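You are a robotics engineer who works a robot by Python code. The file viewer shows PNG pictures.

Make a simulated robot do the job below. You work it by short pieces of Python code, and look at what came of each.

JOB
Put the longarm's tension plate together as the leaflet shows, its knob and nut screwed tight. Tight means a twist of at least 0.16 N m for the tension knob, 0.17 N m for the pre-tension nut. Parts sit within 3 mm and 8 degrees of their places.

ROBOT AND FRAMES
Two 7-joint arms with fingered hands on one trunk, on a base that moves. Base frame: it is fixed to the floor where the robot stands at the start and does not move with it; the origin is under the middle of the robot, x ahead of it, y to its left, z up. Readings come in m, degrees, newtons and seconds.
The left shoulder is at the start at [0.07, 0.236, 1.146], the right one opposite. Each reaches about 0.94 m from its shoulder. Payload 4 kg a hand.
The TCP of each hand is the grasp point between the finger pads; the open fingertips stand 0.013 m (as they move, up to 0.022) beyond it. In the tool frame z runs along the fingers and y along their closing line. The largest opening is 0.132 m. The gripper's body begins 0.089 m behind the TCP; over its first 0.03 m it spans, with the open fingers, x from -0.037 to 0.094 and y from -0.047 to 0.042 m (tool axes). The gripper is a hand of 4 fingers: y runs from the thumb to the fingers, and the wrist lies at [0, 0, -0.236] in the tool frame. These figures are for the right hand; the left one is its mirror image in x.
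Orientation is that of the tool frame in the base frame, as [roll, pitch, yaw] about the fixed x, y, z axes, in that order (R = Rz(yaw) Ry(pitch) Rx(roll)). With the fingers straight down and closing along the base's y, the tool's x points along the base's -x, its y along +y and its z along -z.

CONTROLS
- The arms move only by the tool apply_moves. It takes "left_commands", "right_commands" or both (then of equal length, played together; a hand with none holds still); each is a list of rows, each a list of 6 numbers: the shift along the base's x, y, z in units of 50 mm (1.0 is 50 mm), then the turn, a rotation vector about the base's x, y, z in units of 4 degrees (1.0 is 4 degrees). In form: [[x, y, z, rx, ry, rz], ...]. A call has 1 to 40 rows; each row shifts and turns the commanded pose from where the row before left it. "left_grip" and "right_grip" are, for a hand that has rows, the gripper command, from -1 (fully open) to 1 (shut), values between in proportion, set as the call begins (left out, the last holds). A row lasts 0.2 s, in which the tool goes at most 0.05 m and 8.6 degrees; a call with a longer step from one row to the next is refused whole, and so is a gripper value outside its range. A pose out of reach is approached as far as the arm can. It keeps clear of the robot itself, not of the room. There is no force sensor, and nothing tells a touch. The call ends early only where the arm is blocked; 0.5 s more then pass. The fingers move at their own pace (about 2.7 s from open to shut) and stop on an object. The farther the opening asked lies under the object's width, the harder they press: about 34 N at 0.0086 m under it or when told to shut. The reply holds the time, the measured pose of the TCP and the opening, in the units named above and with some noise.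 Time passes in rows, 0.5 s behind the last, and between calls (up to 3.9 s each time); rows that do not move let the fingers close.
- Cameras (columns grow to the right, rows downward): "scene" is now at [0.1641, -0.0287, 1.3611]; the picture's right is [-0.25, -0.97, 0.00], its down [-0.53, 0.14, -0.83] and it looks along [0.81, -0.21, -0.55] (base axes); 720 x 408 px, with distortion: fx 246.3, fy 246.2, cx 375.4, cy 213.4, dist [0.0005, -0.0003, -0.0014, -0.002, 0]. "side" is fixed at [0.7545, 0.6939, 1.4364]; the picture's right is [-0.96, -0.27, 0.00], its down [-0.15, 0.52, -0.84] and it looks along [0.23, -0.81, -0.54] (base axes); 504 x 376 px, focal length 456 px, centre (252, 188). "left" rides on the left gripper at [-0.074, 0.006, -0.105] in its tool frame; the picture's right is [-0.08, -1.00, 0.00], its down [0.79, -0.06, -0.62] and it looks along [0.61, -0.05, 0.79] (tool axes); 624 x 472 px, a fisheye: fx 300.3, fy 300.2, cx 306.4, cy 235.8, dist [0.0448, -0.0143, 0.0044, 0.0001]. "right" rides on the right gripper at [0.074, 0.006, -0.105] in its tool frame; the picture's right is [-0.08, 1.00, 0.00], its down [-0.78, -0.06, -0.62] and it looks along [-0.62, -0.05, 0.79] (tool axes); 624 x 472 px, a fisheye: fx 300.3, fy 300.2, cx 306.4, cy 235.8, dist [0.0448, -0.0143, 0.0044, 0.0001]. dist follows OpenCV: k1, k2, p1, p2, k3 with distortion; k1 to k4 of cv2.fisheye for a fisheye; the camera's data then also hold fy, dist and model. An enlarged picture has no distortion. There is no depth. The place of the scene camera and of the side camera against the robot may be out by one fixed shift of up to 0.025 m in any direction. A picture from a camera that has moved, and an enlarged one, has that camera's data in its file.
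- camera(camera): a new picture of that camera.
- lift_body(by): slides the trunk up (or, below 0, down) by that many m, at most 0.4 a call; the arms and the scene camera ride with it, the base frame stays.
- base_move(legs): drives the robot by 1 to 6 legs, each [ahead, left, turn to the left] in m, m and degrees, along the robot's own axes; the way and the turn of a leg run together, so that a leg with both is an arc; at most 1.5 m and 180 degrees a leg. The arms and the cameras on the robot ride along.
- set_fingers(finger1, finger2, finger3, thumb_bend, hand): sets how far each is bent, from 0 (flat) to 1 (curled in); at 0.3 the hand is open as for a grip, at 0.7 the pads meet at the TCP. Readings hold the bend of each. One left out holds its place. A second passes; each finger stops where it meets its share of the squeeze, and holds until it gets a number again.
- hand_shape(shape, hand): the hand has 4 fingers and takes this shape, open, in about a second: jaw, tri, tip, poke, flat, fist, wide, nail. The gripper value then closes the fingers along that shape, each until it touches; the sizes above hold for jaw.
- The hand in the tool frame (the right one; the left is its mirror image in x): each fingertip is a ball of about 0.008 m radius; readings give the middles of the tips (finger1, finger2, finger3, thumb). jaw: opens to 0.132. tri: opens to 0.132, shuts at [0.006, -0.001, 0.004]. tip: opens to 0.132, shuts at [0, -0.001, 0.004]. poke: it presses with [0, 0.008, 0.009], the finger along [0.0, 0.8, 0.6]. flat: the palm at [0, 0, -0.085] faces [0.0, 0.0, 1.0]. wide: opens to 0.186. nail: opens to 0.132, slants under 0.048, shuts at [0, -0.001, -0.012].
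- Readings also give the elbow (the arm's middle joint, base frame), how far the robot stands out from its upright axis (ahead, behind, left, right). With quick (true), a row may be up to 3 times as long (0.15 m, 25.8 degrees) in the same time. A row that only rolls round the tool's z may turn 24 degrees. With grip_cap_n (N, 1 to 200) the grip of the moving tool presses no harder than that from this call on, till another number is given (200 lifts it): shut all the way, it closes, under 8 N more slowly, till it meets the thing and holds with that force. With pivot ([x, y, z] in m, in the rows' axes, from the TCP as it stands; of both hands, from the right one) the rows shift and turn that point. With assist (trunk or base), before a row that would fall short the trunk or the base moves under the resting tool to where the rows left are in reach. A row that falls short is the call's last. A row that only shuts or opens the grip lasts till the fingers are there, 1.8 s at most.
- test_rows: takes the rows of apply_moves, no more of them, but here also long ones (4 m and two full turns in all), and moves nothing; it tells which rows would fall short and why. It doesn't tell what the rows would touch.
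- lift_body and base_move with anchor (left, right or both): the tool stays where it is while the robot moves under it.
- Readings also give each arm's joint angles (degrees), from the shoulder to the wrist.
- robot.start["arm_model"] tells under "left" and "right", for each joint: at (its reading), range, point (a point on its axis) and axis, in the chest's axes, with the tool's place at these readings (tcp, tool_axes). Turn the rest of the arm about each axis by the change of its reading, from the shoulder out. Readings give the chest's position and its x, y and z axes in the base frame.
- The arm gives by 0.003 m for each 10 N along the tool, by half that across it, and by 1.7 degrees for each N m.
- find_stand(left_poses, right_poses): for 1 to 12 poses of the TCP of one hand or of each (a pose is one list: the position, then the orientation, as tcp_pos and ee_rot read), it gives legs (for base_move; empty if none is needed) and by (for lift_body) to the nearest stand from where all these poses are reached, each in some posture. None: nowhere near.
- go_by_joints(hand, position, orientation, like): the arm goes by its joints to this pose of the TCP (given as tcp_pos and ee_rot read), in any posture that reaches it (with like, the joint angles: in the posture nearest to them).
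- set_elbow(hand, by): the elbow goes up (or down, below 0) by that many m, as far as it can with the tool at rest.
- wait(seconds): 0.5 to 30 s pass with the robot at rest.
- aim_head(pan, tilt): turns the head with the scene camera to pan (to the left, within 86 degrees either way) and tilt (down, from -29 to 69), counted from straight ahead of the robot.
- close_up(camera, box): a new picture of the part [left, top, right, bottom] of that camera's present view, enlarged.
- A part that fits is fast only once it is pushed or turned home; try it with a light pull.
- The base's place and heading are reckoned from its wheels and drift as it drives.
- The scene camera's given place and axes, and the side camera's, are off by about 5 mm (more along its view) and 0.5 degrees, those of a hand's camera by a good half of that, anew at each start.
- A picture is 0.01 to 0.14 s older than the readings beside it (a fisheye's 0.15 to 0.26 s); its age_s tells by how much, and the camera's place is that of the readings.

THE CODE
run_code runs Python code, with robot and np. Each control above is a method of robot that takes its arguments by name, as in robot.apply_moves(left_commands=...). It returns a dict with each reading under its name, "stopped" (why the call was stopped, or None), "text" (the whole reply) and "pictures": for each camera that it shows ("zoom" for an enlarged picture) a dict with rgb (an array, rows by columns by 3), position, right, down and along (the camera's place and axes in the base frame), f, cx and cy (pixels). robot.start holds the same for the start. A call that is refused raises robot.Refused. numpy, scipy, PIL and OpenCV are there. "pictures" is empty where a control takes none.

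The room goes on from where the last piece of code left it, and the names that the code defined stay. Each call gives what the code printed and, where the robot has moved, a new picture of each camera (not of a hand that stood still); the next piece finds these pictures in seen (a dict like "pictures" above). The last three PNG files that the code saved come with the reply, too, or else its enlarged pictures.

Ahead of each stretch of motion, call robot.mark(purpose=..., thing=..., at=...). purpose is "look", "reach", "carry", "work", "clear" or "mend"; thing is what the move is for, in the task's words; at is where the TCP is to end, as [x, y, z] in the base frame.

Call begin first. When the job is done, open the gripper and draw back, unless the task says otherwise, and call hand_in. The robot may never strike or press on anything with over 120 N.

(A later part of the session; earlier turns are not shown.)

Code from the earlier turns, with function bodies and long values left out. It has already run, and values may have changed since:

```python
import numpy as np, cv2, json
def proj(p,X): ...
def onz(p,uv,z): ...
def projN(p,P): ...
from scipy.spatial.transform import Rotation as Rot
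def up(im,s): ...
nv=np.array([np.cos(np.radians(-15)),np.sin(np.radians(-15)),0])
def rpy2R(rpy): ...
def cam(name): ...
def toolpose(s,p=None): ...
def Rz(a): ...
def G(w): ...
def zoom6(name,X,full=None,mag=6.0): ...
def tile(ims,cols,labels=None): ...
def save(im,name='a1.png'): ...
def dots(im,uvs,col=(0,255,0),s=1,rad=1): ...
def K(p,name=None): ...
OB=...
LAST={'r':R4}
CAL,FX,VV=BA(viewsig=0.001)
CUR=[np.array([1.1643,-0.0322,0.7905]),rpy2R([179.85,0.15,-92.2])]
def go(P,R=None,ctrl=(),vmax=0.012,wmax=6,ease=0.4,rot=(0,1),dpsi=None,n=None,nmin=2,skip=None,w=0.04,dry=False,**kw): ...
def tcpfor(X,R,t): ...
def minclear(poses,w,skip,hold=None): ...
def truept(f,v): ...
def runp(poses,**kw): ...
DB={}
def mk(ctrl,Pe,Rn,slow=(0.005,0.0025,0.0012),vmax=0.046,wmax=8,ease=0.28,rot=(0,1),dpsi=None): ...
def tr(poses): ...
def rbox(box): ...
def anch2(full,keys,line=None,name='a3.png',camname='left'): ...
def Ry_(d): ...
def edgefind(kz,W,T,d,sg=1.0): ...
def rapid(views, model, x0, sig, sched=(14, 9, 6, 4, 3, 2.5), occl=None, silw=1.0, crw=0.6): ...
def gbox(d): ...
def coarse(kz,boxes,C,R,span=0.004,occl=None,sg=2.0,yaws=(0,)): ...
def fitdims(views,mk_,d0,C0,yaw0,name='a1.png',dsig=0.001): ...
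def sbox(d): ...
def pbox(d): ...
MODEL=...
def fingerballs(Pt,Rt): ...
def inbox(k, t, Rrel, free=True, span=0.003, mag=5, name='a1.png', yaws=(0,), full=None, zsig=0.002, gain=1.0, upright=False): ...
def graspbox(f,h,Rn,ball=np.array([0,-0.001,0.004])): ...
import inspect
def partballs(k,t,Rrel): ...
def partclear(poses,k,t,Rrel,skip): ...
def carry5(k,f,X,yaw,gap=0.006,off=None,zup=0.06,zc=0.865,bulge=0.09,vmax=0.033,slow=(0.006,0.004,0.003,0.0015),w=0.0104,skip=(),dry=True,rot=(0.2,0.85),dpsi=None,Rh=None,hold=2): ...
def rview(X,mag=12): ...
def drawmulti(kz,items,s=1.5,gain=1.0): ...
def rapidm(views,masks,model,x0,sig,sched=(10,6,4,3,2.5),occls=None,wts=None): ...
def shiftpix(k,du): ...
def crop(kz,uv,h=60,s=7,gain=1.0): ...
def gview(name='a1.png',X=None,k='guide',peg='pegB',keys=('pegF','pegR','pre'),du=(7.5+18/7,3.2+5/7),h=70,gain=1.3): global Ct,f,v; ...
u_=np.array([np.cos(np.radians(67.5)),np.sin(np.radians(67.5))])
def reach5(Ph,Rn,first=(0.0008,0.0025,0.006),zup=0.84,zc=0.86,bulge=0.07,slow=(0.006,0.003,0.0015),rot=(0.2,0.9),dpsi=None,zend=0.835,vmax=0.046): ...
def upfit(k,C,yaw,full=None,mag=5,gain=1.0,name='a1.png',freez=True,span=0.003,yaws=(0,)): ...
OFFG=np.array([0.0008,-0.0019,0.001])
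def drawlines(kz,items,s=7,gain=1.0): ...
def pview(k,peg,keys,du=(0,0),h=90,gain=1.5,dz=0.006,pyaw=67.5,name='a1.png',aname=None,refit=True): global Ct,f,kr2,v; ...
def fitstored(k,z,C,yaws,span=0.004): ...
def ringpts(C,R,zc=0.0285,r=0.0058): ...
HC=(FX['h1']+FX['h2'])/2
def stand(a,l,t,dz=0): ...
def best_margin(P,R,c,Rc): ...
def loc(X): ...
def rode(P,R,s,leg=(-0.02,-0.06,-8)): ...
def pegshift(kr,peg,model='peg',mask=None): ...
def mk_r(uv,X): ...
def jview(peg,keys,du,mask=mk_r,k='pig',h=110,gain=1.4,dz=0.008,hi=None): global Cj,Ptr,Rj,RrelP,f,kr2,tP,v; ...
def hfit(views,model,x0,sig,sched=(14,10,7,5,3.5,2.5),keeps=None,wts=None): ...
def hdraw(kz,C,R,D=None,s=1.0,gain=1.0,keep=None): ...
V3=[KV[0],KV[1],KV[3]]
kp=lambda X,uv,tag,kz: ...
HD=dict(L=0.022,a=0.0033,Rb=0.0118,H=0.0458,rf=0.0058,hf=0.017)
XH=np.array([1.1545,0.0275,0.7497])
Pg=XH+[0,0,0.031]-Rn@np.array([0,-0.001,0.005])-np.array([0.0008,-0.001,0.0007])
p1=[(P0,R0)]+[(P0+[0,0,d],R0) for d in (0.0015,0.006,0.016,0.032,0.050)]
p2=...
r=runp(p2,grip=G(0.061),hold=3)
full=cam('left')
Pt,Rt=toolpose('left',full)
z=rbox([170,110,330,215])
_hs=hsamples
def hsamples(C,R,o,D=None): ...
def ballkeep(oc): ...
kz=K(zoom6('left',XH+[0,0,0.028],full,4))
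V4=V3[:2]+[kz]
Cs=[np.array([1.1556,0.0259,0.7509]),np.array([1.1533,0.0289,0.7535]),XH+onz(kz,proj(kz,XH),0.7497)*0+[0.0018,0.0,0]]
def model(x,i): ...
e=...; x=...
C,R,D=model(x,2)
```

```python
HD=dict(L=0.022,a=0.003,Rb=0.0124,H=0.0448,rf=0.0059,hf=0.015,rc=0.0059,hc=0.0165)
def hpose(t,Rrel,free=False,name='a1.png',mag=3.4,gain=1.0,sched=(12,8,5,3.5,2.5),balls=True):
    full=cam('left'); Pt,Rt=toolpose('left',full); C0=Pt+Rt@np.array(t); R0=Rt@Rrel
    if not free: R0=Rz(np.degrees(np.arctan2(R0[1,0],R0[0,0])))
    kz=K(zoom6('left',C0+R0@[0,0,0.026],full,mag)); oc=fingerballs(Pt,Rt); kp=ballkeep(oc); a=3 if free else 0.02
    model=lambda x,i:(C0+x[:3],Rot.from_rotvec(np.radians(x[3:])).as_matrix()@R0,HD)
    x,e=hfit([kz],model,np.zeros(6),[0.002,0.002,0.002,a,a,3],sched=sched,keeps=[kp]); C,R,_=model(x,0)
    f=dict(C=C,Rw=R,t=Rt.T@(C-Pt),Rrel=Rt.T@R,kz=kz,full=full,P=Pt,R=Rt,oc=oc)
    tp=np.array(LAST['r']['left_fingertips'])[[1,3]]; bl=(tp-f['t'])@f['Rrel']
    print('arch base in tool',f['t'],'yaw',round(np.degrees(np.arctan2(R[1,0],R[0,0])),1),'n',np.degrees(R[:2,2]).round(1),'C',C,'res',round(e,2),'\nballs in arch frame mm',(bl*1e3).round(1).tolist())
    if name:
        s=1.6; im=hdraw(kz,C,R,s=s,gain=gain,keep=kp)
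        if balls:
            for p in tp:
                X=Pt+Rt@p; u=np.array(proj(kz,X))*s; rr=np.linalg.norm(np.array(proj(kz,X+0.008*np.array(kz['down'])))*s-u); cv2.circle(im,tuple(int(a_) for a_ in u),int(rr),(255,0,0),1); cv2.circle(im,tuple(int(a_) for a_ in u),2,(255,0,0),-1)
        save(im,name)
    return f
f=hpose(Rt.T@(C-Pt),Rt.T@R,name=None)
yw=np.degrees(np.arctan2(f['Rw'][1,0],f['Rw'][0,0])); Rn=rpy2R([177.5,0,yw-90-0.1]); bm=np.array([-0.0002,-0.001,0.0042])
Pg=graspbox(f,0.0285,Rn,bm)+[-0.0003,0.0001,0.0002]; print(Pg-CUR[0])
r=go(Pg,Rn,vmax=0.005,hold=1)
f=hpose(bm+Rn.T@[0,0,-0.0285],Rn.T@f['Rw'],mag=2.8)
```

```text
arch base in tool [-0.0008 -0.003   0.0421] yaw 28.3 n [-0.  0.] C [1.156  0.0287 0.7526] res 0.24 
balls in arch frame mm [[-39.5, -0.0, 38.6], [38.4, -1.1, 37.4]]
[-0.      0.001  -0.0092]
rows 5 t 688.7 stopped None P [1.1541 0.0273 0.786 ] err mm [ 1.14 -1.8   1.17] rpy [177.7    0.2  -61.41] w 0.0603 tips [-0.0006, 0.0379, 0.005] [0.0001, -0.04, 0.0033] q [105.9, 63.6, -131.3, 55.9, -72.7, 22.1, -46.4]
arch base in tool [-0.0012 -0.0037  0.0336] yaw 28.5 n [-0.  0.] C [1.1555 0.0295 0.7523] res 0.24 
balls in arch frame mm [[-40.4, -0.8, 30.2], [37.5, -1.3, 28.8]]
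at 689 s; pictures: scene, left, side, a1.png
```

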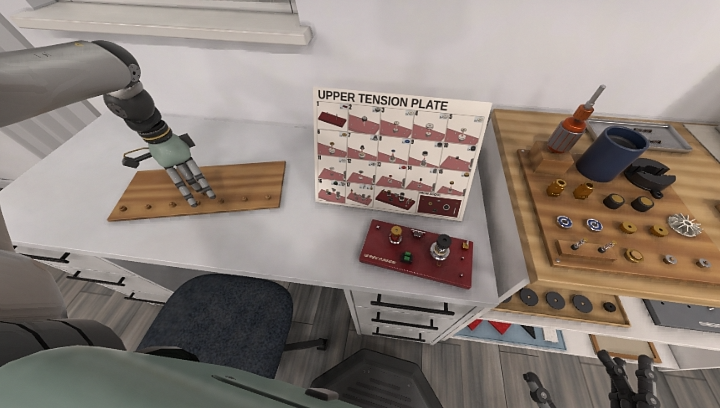

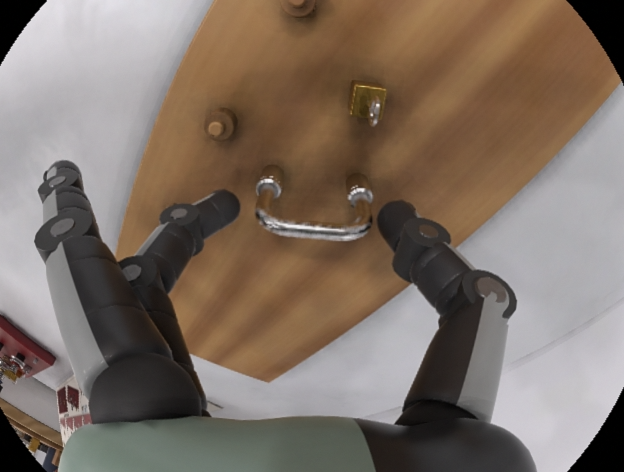

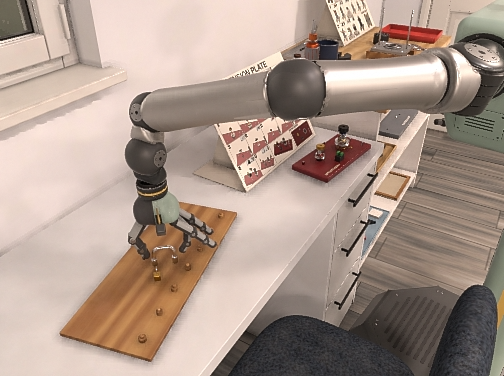

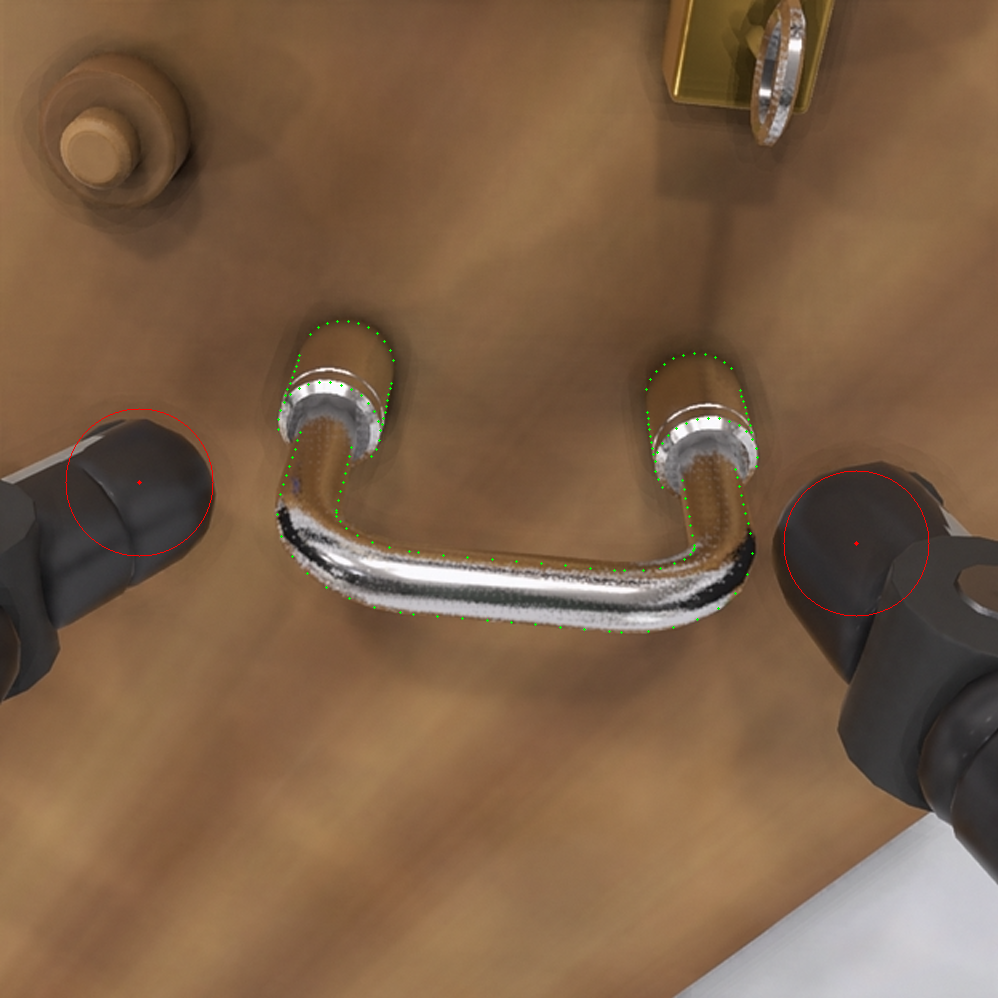

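```python
ims=[]
for c_ in ('right','side','scene'):
    fr=cam(c_); z=zoom6(c_,f['C']+[0,0,0.025],fr,16); k_=K(z); uv=proj(k_,f['C']+[0,0,0.025]); h_=int(k_['f']*0.055/np.linalg.norm(f['C']-k_['position']))
    x0,y0=int(max(uv[0]-h_,0)),int(max(uv[1]-h_,0)); q=dict(k_); q['rgb']=k_['rgb'][y0:y0+2*h_,x0:x0+2*h_]; q['cx']-=x0; q['cy']-=y0; s_=900/q['rgb'].shape[1]
    im=hdraw(q,f['C'],f['Rw'],s=s_,gain=1.15)
    for p in np.array(LAST['r']['left_fingertips']):
        X=f['P']+f['R']@p; u=np.array(proj(q,X))*s_; rr=np.linalg.norm(np.array(proj(q,X+0.008*np.array(q['down'])))*s_-u); cv2.circle(im,tuple(int(a_) for a_ in u),int(rr),(255,0,0),1)
    ims.append(im)
for i,im in enumerate(ims): save(im,'a%d.png'%(i+1))
```

```text
at 689 s; pictures: a1.png, a2.png, a3.png
```

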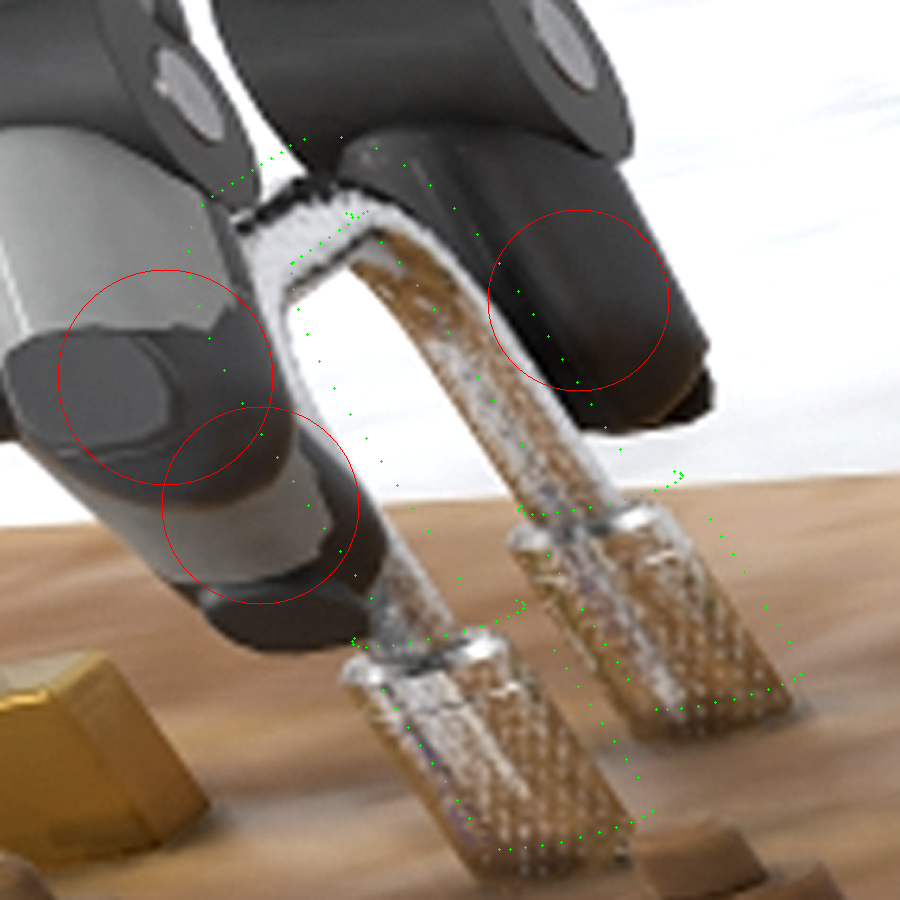

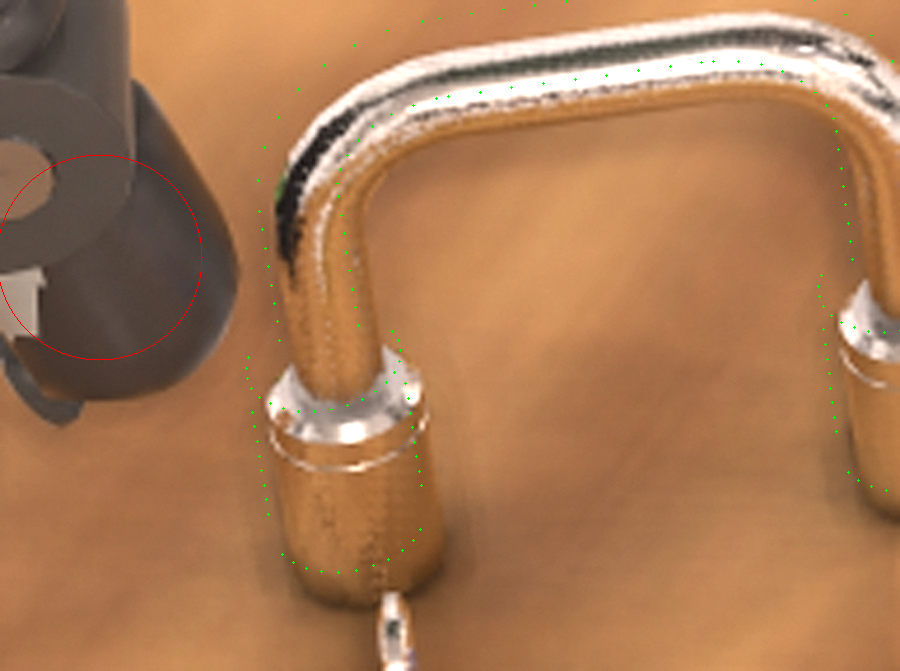

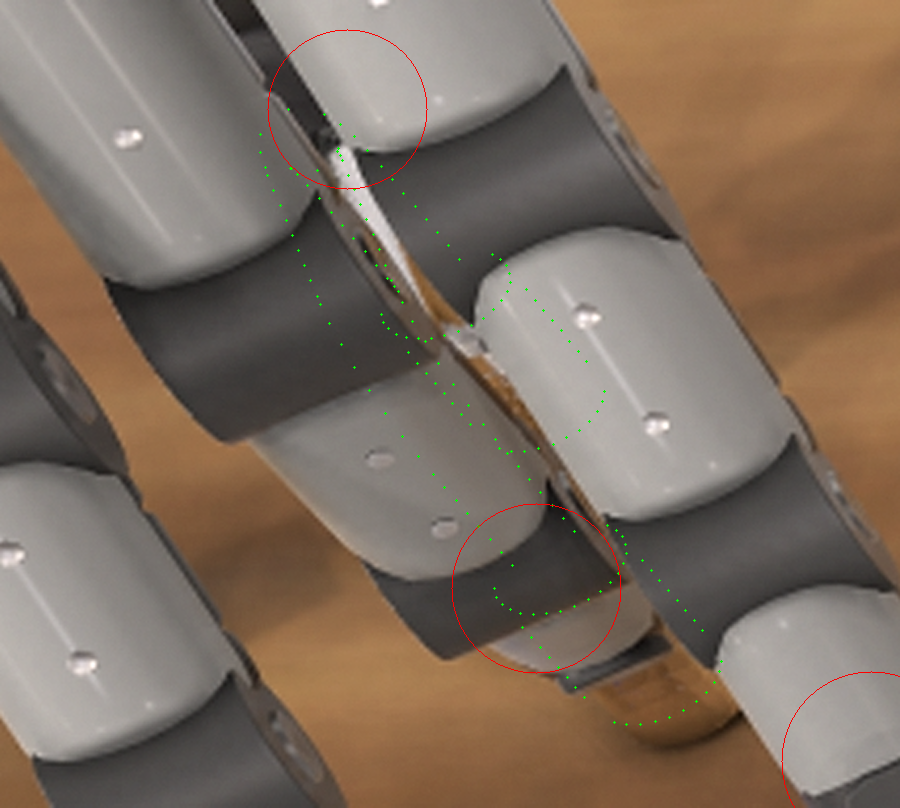

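```python
def recentre(k_,X,half,n=900):
    # virtual pinhole view looking straight at X with world-up kept up
    o=np.array(k_['position']); a=X-o; D=np.linalg.norm(a); a/=D; rt=np.cross(a,[0,0,1]); rt/=np.linalg.norm(rt); dn=np.cross(a,rt); fv=n/2/(half/D)
    yy,xx=np.mgrid[0:n,0:n]+0.5; P=o+(a+((xx-n/2)/fv)[...,None]*rt+((yy-n/2)/fv)[...,None]*dn).reshape(-1,3)*D
    uv=projN(k_,P)[0].reshape(n,n,2)-0.5
    q={kk:vv for kk,vv in k_.items() if isinstance(kk,str)}; q.update(rgb=cv2.remap(k_['rgb'],uv[...,0].astype(np.float32),uv[...,1].astype(np.float32),cv2.INTER_CUBIC),right=rt,down=dn,along=a,f=fv,cx=n/2,cy=n/2); q.pop('fy',None); return q
fr=cam('right'); k_=K(zoom6('right',f['C']+[0,0,0.025],fr,14)); q=recentre(k_,f['C']+[0,0,0.023],0.036)
model=lambda x,i:(f['C']+np.array(q['right'])*x[0]+np.array(q['down'])*x[1],f['Rw'],HD)
x,e=hfit([q],model,np.array([-0.001,0.002]),[0.002,0.002],sched=(16,12,8,6),keeps=[lambda X,uv,tag,kz:np.isin(tag,(0,3))]); print(x,e)
sh=model(x,0)[0]-f['C']; im=hdraw(q,f['C']+sh,f['Rw'],gain=1.15)
tp=np.array(LAST['r']['left_fingertips']); tp[1,0]=0; tp[3,0]=0
for p,rr in zip(tp[1:],(0.008,0.008,0.0093)):
    X=f['P']+f['R']@p+sh; u=np.array(proj(q,X)); cv2.circle(im,tuple(int(a_) for a_ in u),int(rr*q['f']/np.linalg.norm(X-q['position'])),(255,0,0),1)
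save(im,'a1.png')
```

```text
[-0.0021  0.0024] 0.26424880794101013
at 689 s; pictures: a1.png
```

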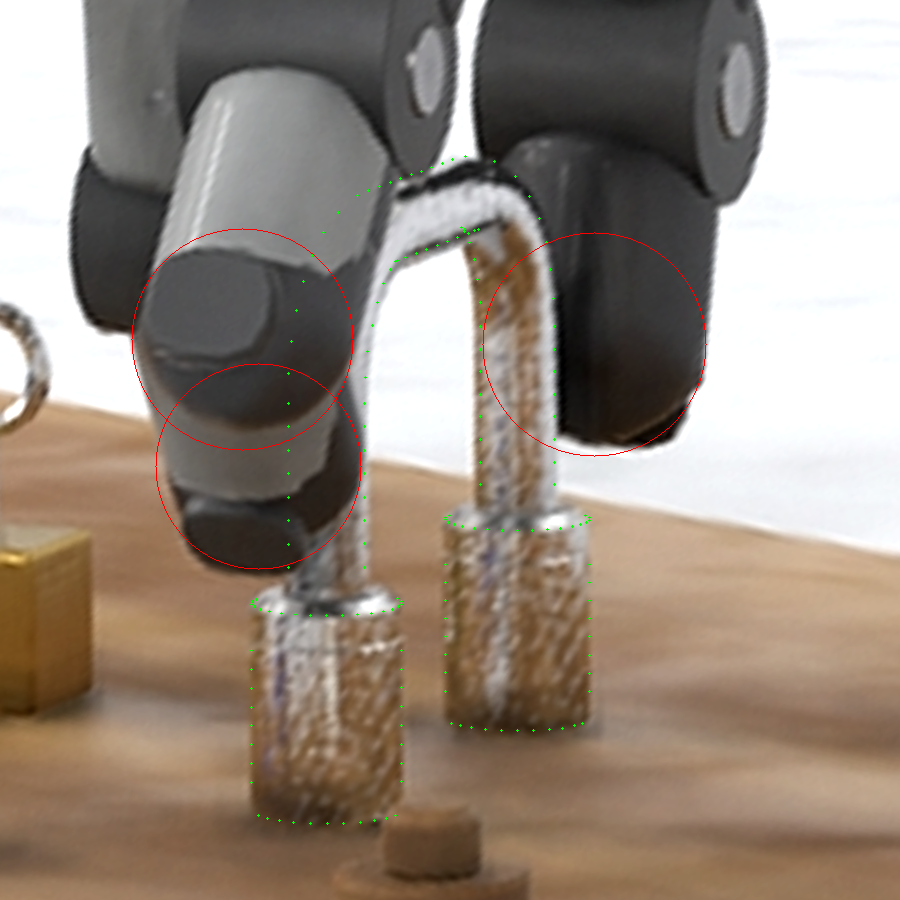

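```python
r=go(CUR[0]+f['Rw']@[0.0017,0.0013,-0.0016],Rz(0.0)@CUR[1],vmax=0.002,hold=0)
f=hpose(f['t']-f['Rrel']@[0.0017,0.0013,-0.0016],f['Rrel'],mag=2.8)
```

```text
rows 3 t 689.6 stopped None P [1.1532 0.0301 0.784 ] err mm [-0.65 -0.99  0.75] rpy [177.65   0.21 -61.43] w 0.0603 tips [-0.0006, 0.0379, 0.005] [0.0001, -0.04, 0.0033] q [105.5, 63.5, -131.4, 55.3, -72.4, 22.4, -46.7]
arch base in tool [-0.0004 -0.0029  0.0318] yaw 28.3 n [0. 0.] C [1.1543 0.0313 0.7521] res 0.24 
balls in arch frame mm [[-39.6, -0.1, 28.5], [38.3, -0.5, 27.0]]
at 690 s; pictures: scene, side, a1.png
```

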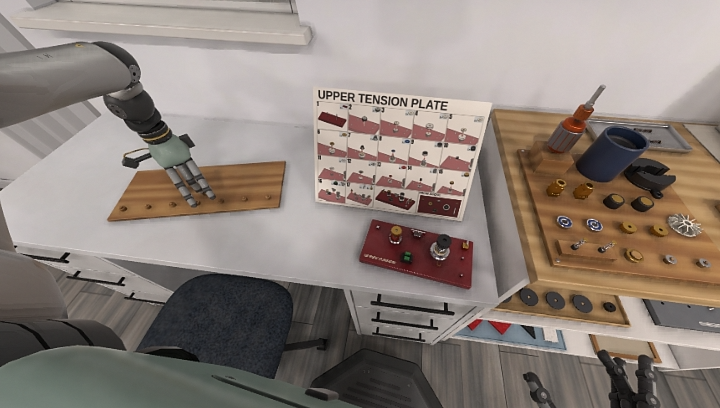

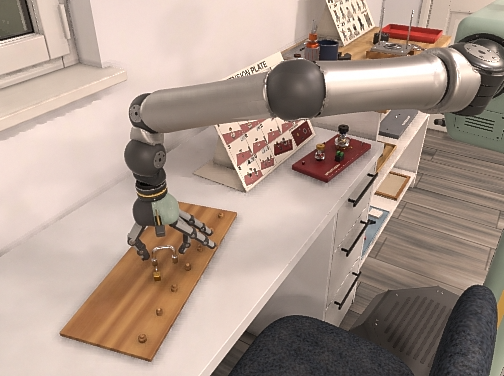

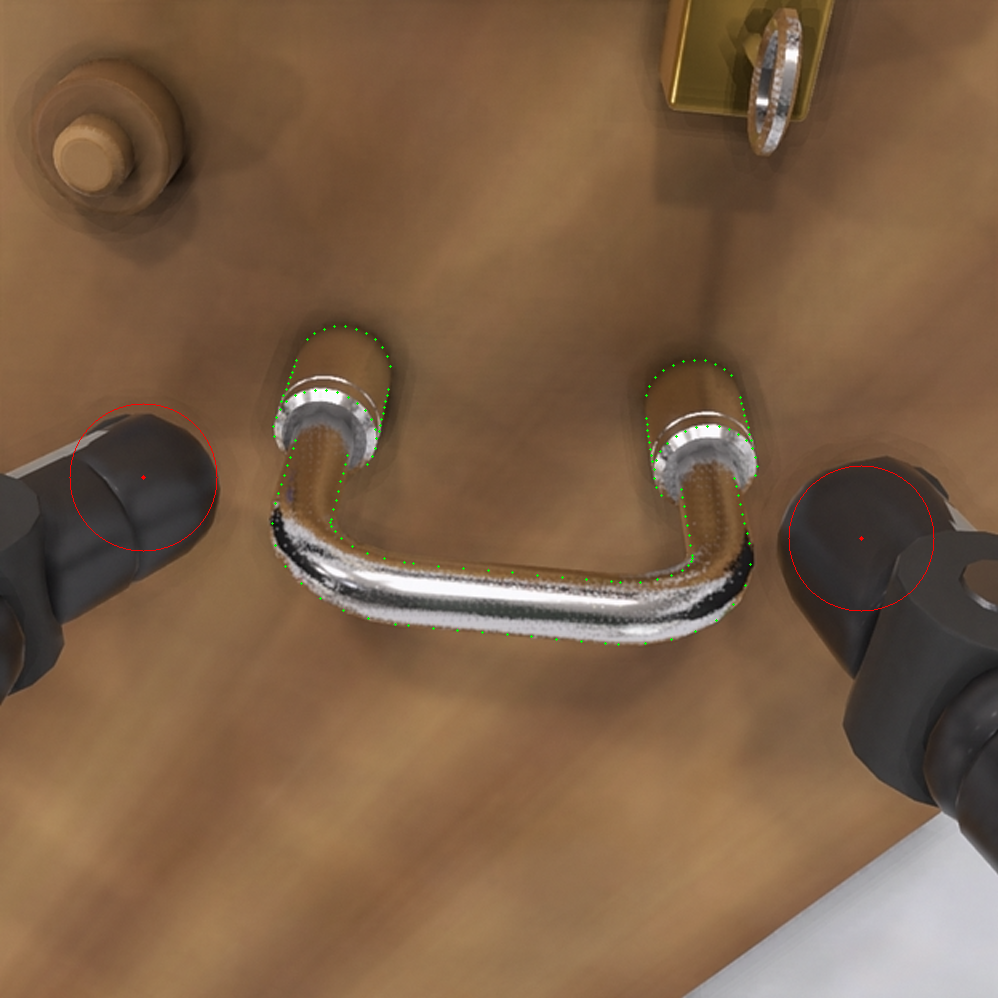

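```python
P0=CUR[0].copy(); P1=P0+f['Rw']@[0.0006,0.0003,0.0003]; R0=CUR[1]
r=runp([(P0,R0)]+[(P1,R0)]*7,grip=G(0.036),cap=7)
f=hpose(f['t'],f['Rrel'],mag=2.8,free=True)
```

```text
rows 7 t 691.9 stopped None P [1.1567 0.0307 0.7838] err mm [ 2.46 -0.87  0.26] rpy [177.81   0.21 -61.39] w 0.0452 tips [-0.0001, 0.0291, 0.0052] [-0.0002, -0.0327, 0.0042] q [105.4, 63.2, -131.5, 54.9, -72.4, 22.6, -46.9]
arch base in tool [ 0.0009 -0.0023  0.0318] yaw 28.5 n [-0.4  0.3] C [1.158  0.0306 0.7519] res 0.2 
balls in arch frame mm [[-30.3, 0.6, 27.9], [31.5, 0.9, 26.3]]
at 692 s; pictures: scene, left, side, a1.png
```

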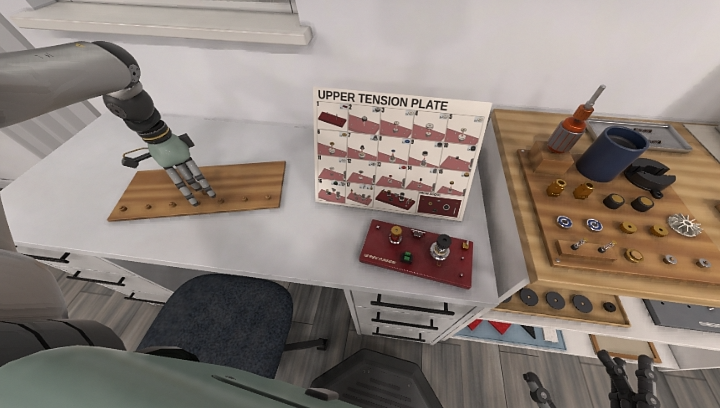

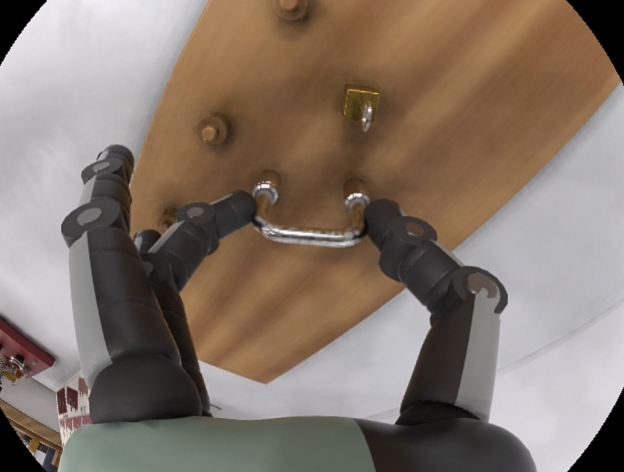

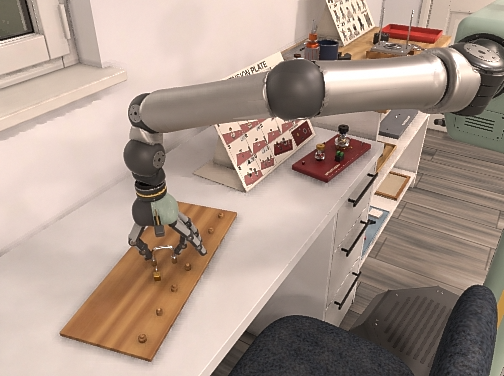

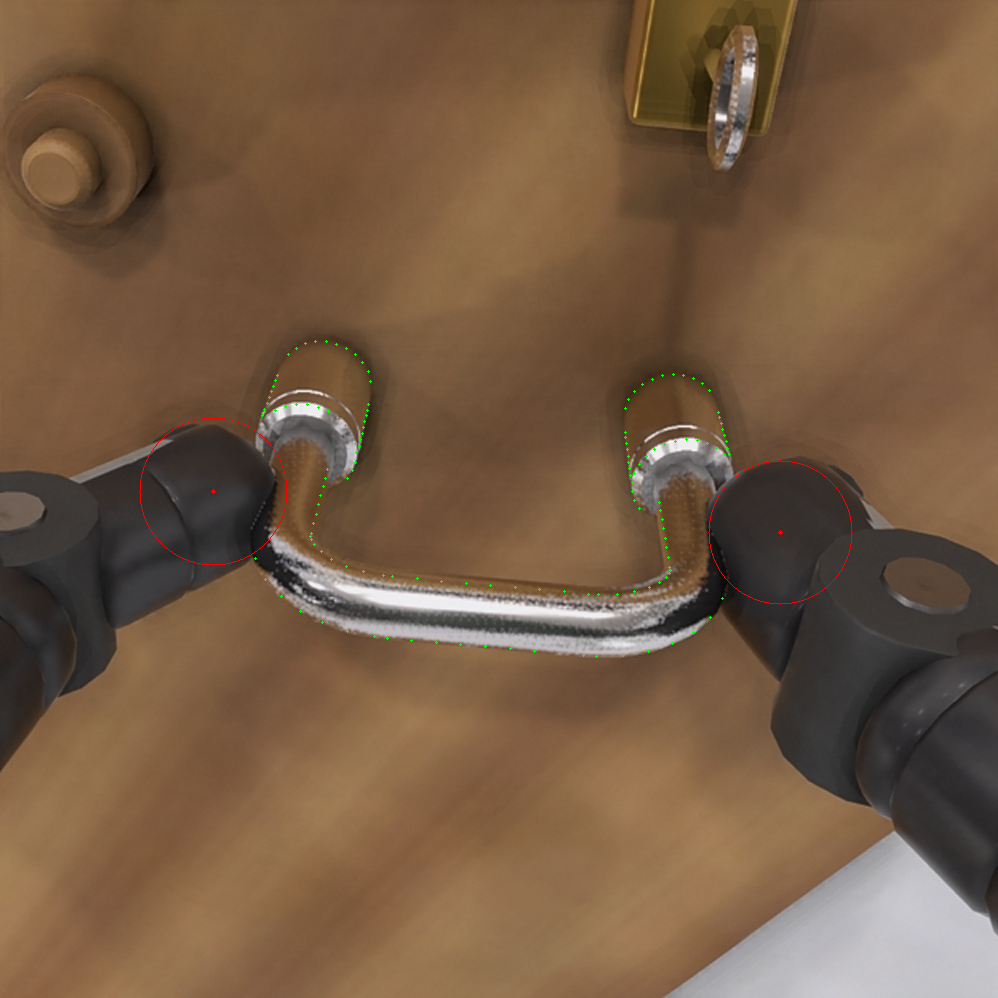

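```python
robot.mark(purpose='carry',thing='arch thread guide to its two pins',at=[float(HC[0]),float(HC[1]),0.794])
P0=CUR[0].copy(); R0=CUR[1]
r=runp([(P0,R0)]+[(P0+[0,0,d],R0) for d in (0.001,0.004,0.009,0.013)])
f=hpose(f['t'],f['Rrel'],mag=2.8,free=True)
OB.pop('handle',None)
MODEL['arch']=[(0,0,0,0.056,0.012,0.018),(0,0,0.018,0.05,0.007,0.03)]
Rh=rpy2R([177.5,0,-112.5-0.1]); XA=np.r_[HC[:2],0.7729]
ps=carry5('arch',f,XA,67.5,skip=('h1','h2'),Rh=Rh,off=OFFG,w=0.048,gap=0.009,vmax=0.034,zc=0.895,bulge=0.085,zup=0.06)
print(np.array([p[0] for p in ps]).round(3)[::2])
```

```text
rows 4 t 693.2 stopped None P [1.1554 0.0301 0.7971] err mm [ 1.13 -1.45  0.56] rpy [177.77   0.21 -61.45] w 0.0452 tips [-0.0001, 0.0291, 0.0052] [-0.0002, -0.0327, 0.0042] q [107.1, 63.4, -131.4, 54.9, -74.3, 22.3, -47.7]
arch base in tool [ 0.001  -0.0025  0.0333] yaw 28.8 n [ 0.1 -1.1] C [1.1568 0.03   0.7637] res 0.24 
balls in arch frame mm [[-30.2, 1.6, 29.6], [31.6, 1.4, 27.7]]
34 (0.0142, 'pigR') part (0.0054, 'main') leaflet 0.124 every row is in reach rpy [ 177.5    0.  -112.6] Pe [ 0.8065 -0.6468  0.8143]
[[ 1.154  0.032  0.797]
 [ 1.153  0.031  0.816]
 [ 1.132  0.006  0.847]
 [ 1.093 -0.046  0.86 ]
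 [ 1.056 -0.101  0.867]
 [ 1.02  -0.157  0.872]
 [ 0.986 -0.214  0.876]
 [ 0.955 -0.273  0.879]
 [ 0.925 -0.332  0.882]
 [ 0.897 -0.393  0.884]
 [ 0.871 -0.454  0.885]
 [ 0.847 -0.516  0.885]
 [ 0.825 -0.579  0.881]
 [ 0.809 -0.634  0.865]
 [ 0.807 -0.647  0.835]
 [ 0.807 -0.647  0.823]
 [ 0.807 -0.647  0.816]]
at 693 s; pictures: scene, left, side, a1.png
```

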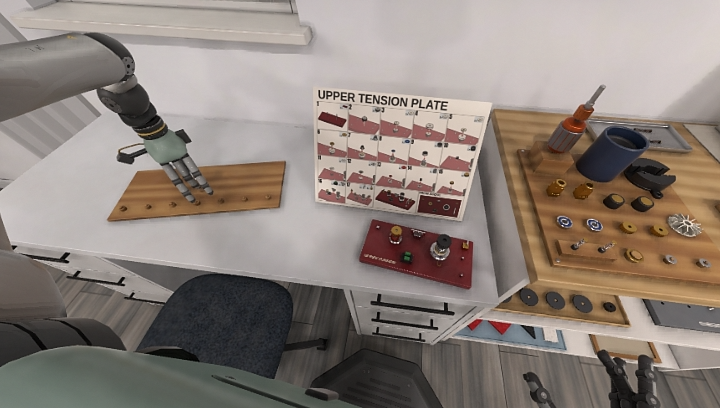

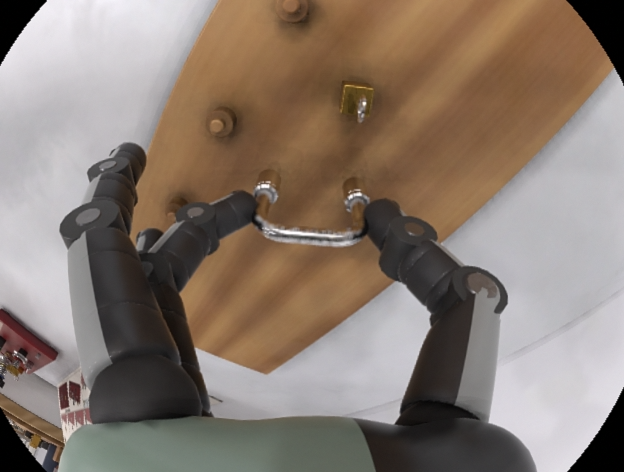

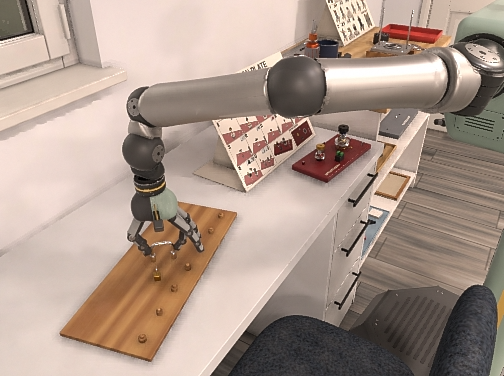

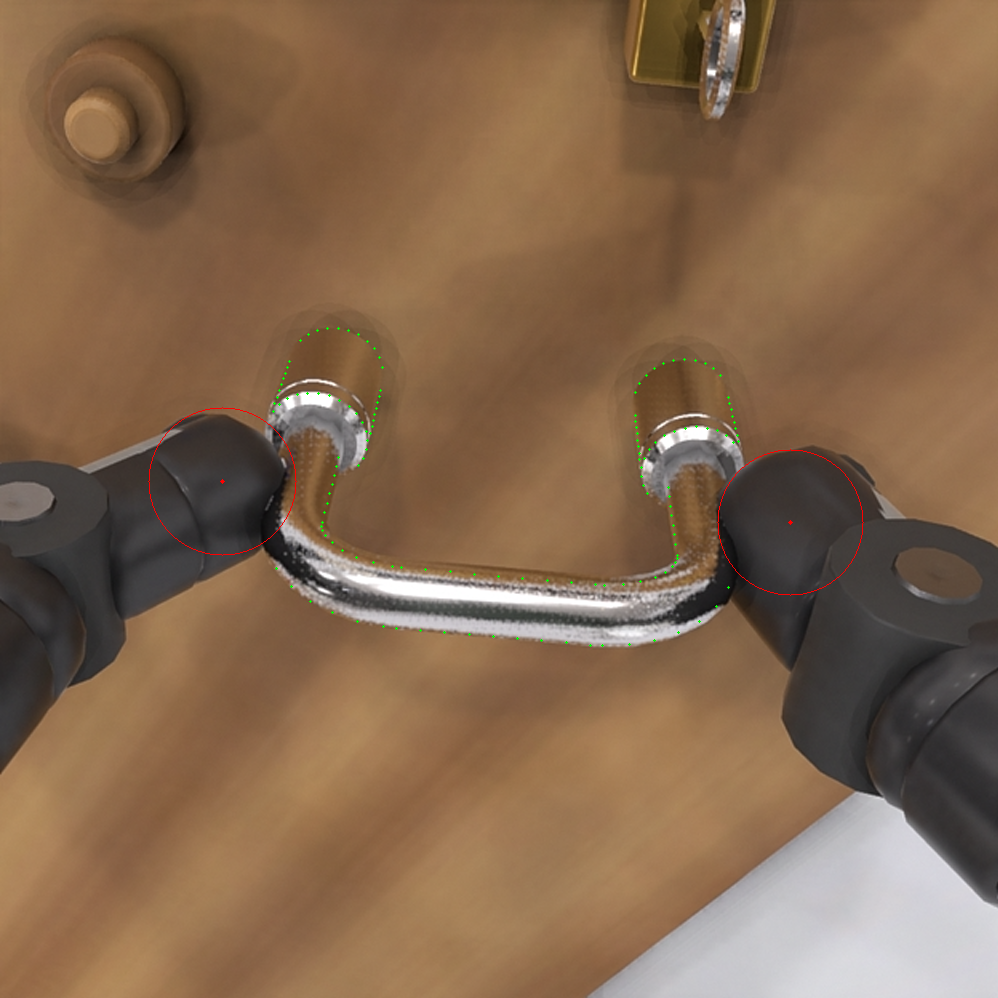

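```python
tA=np.array([0.0008,-0.0023,0.0322]); RrelA=f['Rrel'].copy()
Pe=tcpfor(XA+[0,0,0.009],Rh,tA)-OFFG; P0=CUR[0]
m1=P0+(Pe-P0)*0.33-0.07*nv; m1[2]=0.865; m2=P0+(Pe-P0)*0.70-0.075*nv; m2[2]=0.89
ps=mk([np.r_[P0[:2],0.845],np.r_[P0[:2],0.865],m1,m2,np.r_[Pe[:2]-0.028*nv[:2],0.895],np.r_[Pe[:2]-0.004*nv[:2],0.875],np.r_[Pe[:2],0.85]],Pe,Rh,slow=(0.006,0.004,0.003,0.0015),vmax=0.035,wmax=7,ease=0.2,rot=(0.2,0.85))
c=minclear(ps[1:],0.048,('h1','h2')); pc=partclear(ps[1:],'arch',tA,RrelA,('h1','h2')); print(len(ps),c,pc,tr(ps),min(p[0]@nv for p in ps))
if c[0]>0.008 and pc[0]>0.011:
    r=runp(ps,hold=3)
    f=hpose(tA,RrelA,mag=2.8,free=True)
    save(up(f['full']['rgb'],1.6),'a2.png')
```

```text
33 (0.0134, 'pigR') (0.0009, 'main') every row is in reach 0.9383307376887939
at 693 s; pictures: scene, side
```

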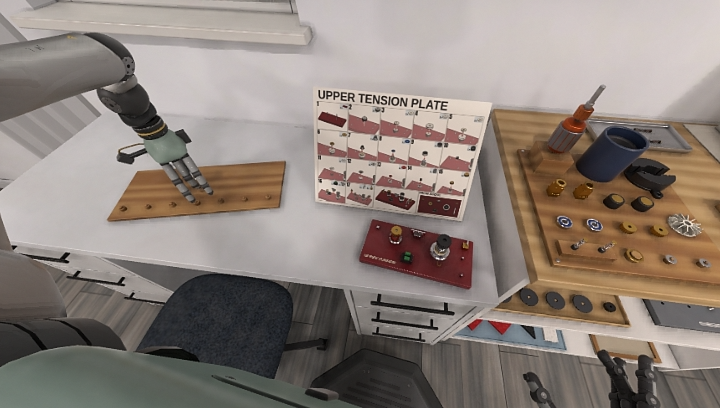

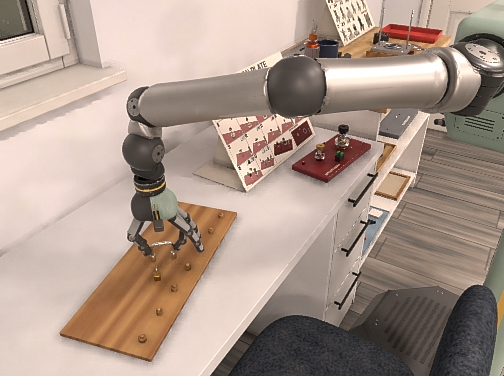

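```python
m2[2]=0.895
ps=mk([np.r_[P0[:2],0.845],np.r_[P0[:2],0.865],m1,m2,np.r_[Pe[:2]-0.035*nv[:2],0.915],np.r_[Pe[:2]-0.012*nv[:2]-0.01*u_,0.92],np.r_[Pe[:2]-0.004*u_,0.905],np.r_[Pe[:2],0.875],np.r_[Pe[:2],0.85]],Pe,Rh,slow=(0.006,0.004,0.003,0.0015),vmax=0.035,wmax=7,ease=0.2,rot=(0.2,0.85))
c=minclear(ps[1:],0.048,('h1','h2')); pc=partclear(ps[1:],'arch',tA,RrelA,('h1','h2')); pm=partclear(ps[3:-4],'arch',tA,RrelA,('h1','h2','pigR')); print(len(ps),c,pc,pm,tr(ps),max(p[0][2] for p in ps))
if c[0]>0.008 and pc[0]>0.009 and pm[0]>0.012:
    r=runp(ps,hold=3)
    f=hpose(tA,RrelA,mag=2.8,free=True)
    save(up(f['full']['rgb'],1.6),'a2.png')
```

```text
34 (0.0134, 'pigR') (0.0182, 'plate') (0.0291, 'main') every row is in reach 0.9015552196291838
rows 36 t 701.3 stopped None P [ 0.8089 -0.6499  0.8136] err mm [ 2.3  -2.89  0.46] rpy [ 177.6    -0.22 -112.12] w 0.0449 tips [-0.0001, 0.0291, 0.0052] [-0.0002, -0.0327, 0.0042] q [109.7, -8.6, -115.1, 93.3, -60.1, 20.1, 12.7]
arch base in tool [ 0.0016 -0.0022  0.0328] yaw -22.4 n [1.3 0.8] C [ 0.809  -0.6518  0.7808] res 0.14 
balls in arch frame mm [[-30.6, 1.1, 28.4], [31.2, 1.5, 27.8]]
at 701 s; pictures: scene, right, left, side, a1.png, a2.png
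```

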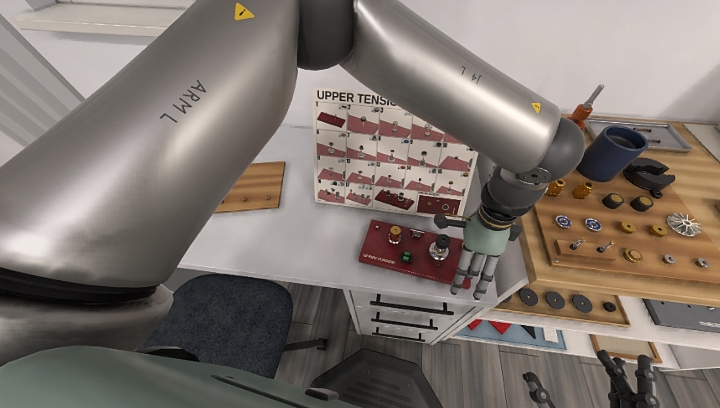

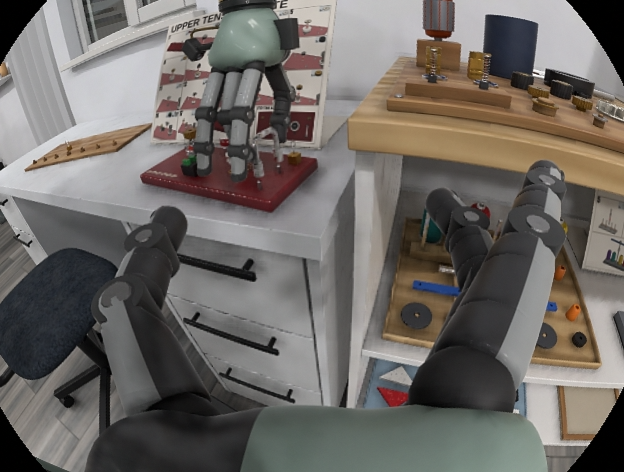

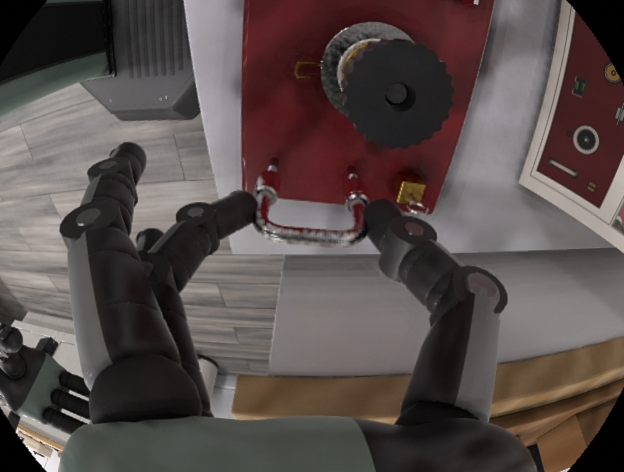

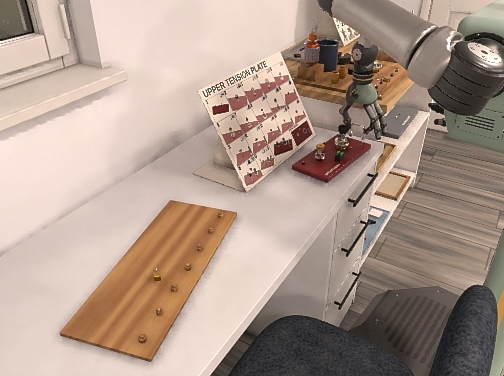

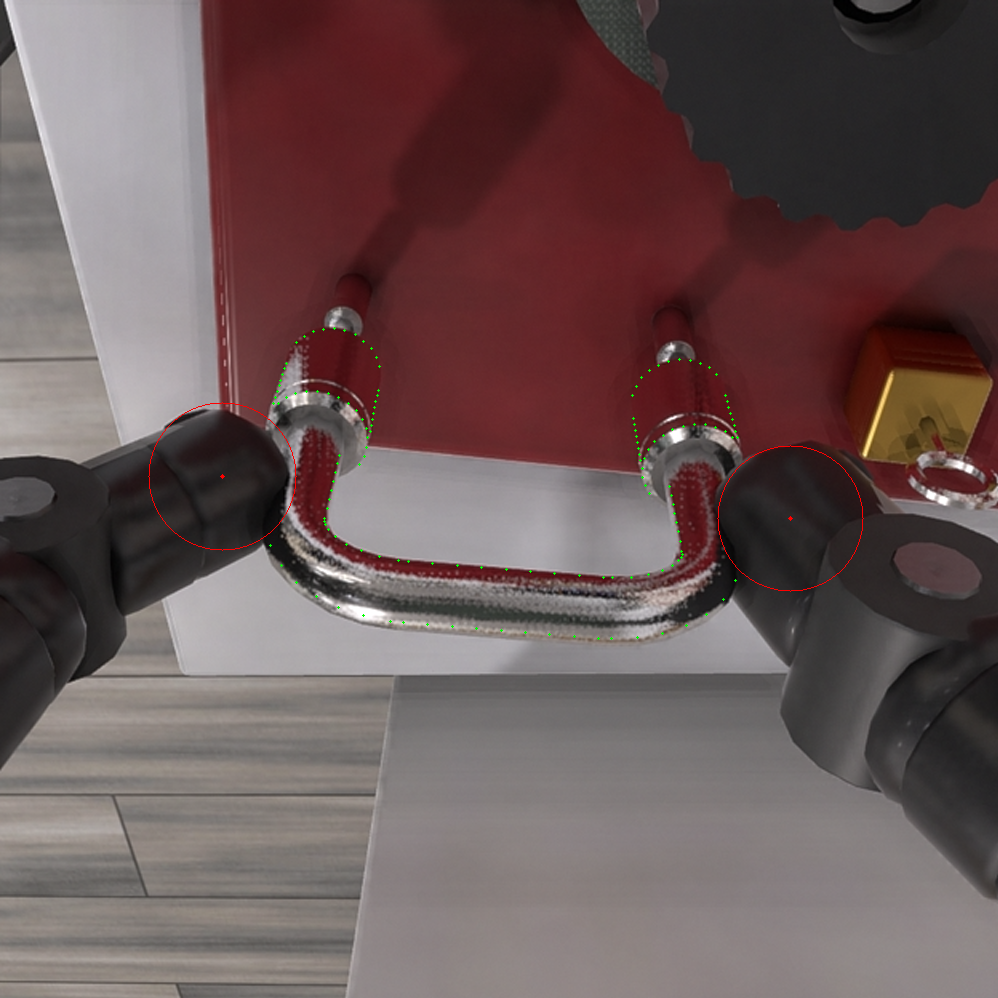

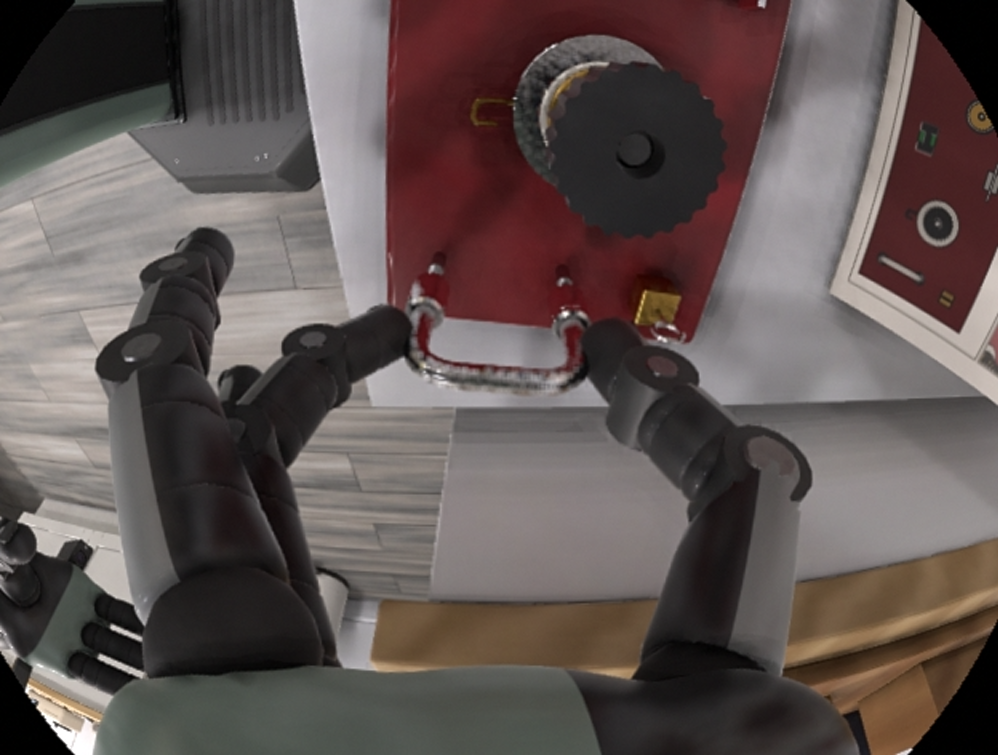

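```python
v=anch2(f['full'],('h1','h2','knobtop'),None,name='a2.png')
Ct=truept(f,v); print('d',((Ct-np.r_[HC[:2],0.7615])*1e3).round(2),'true-cmd',((f['P']+v[:3]-CUR[0])*1e3).round(2))
kr=rview(np.r_[HC[:2],0.785],8); q=recentre(kr,np.r_[HC[:2],0.785],0.036)
def pinpts(k,o):
    X=FX[k]; w=X-np.array(o); n=np.cross([0,0,1],w); n/=np.linalg.norm(n); P=[np.r_[X[:2],z]+s*0.0025*n for z in np.linspace(0.7635,0.7705,7) for s in (1,-1)]; return np.array(P)
im=hdraw(q,Ct,f['Rw'],gain=1.3)
for k in ('h1','h2'): dots(im,[tuple(x) for x in projN(q,np.vstack([pinpts(k,q['position']),FX[k]]))[0]],s=1,col=(0,255,255),rad=2)
save(im,'a1.png')
```

```text
anchor [-2.   -0.35 -0.43] [-0.01  0.    0.01] res [0.2 0.3 0.4]
d [-0.89 -2.21 18.85] true-cmd [ 0.3  -3.25  0.03]
at 701 s; pictures: a2.png, a1.png
```

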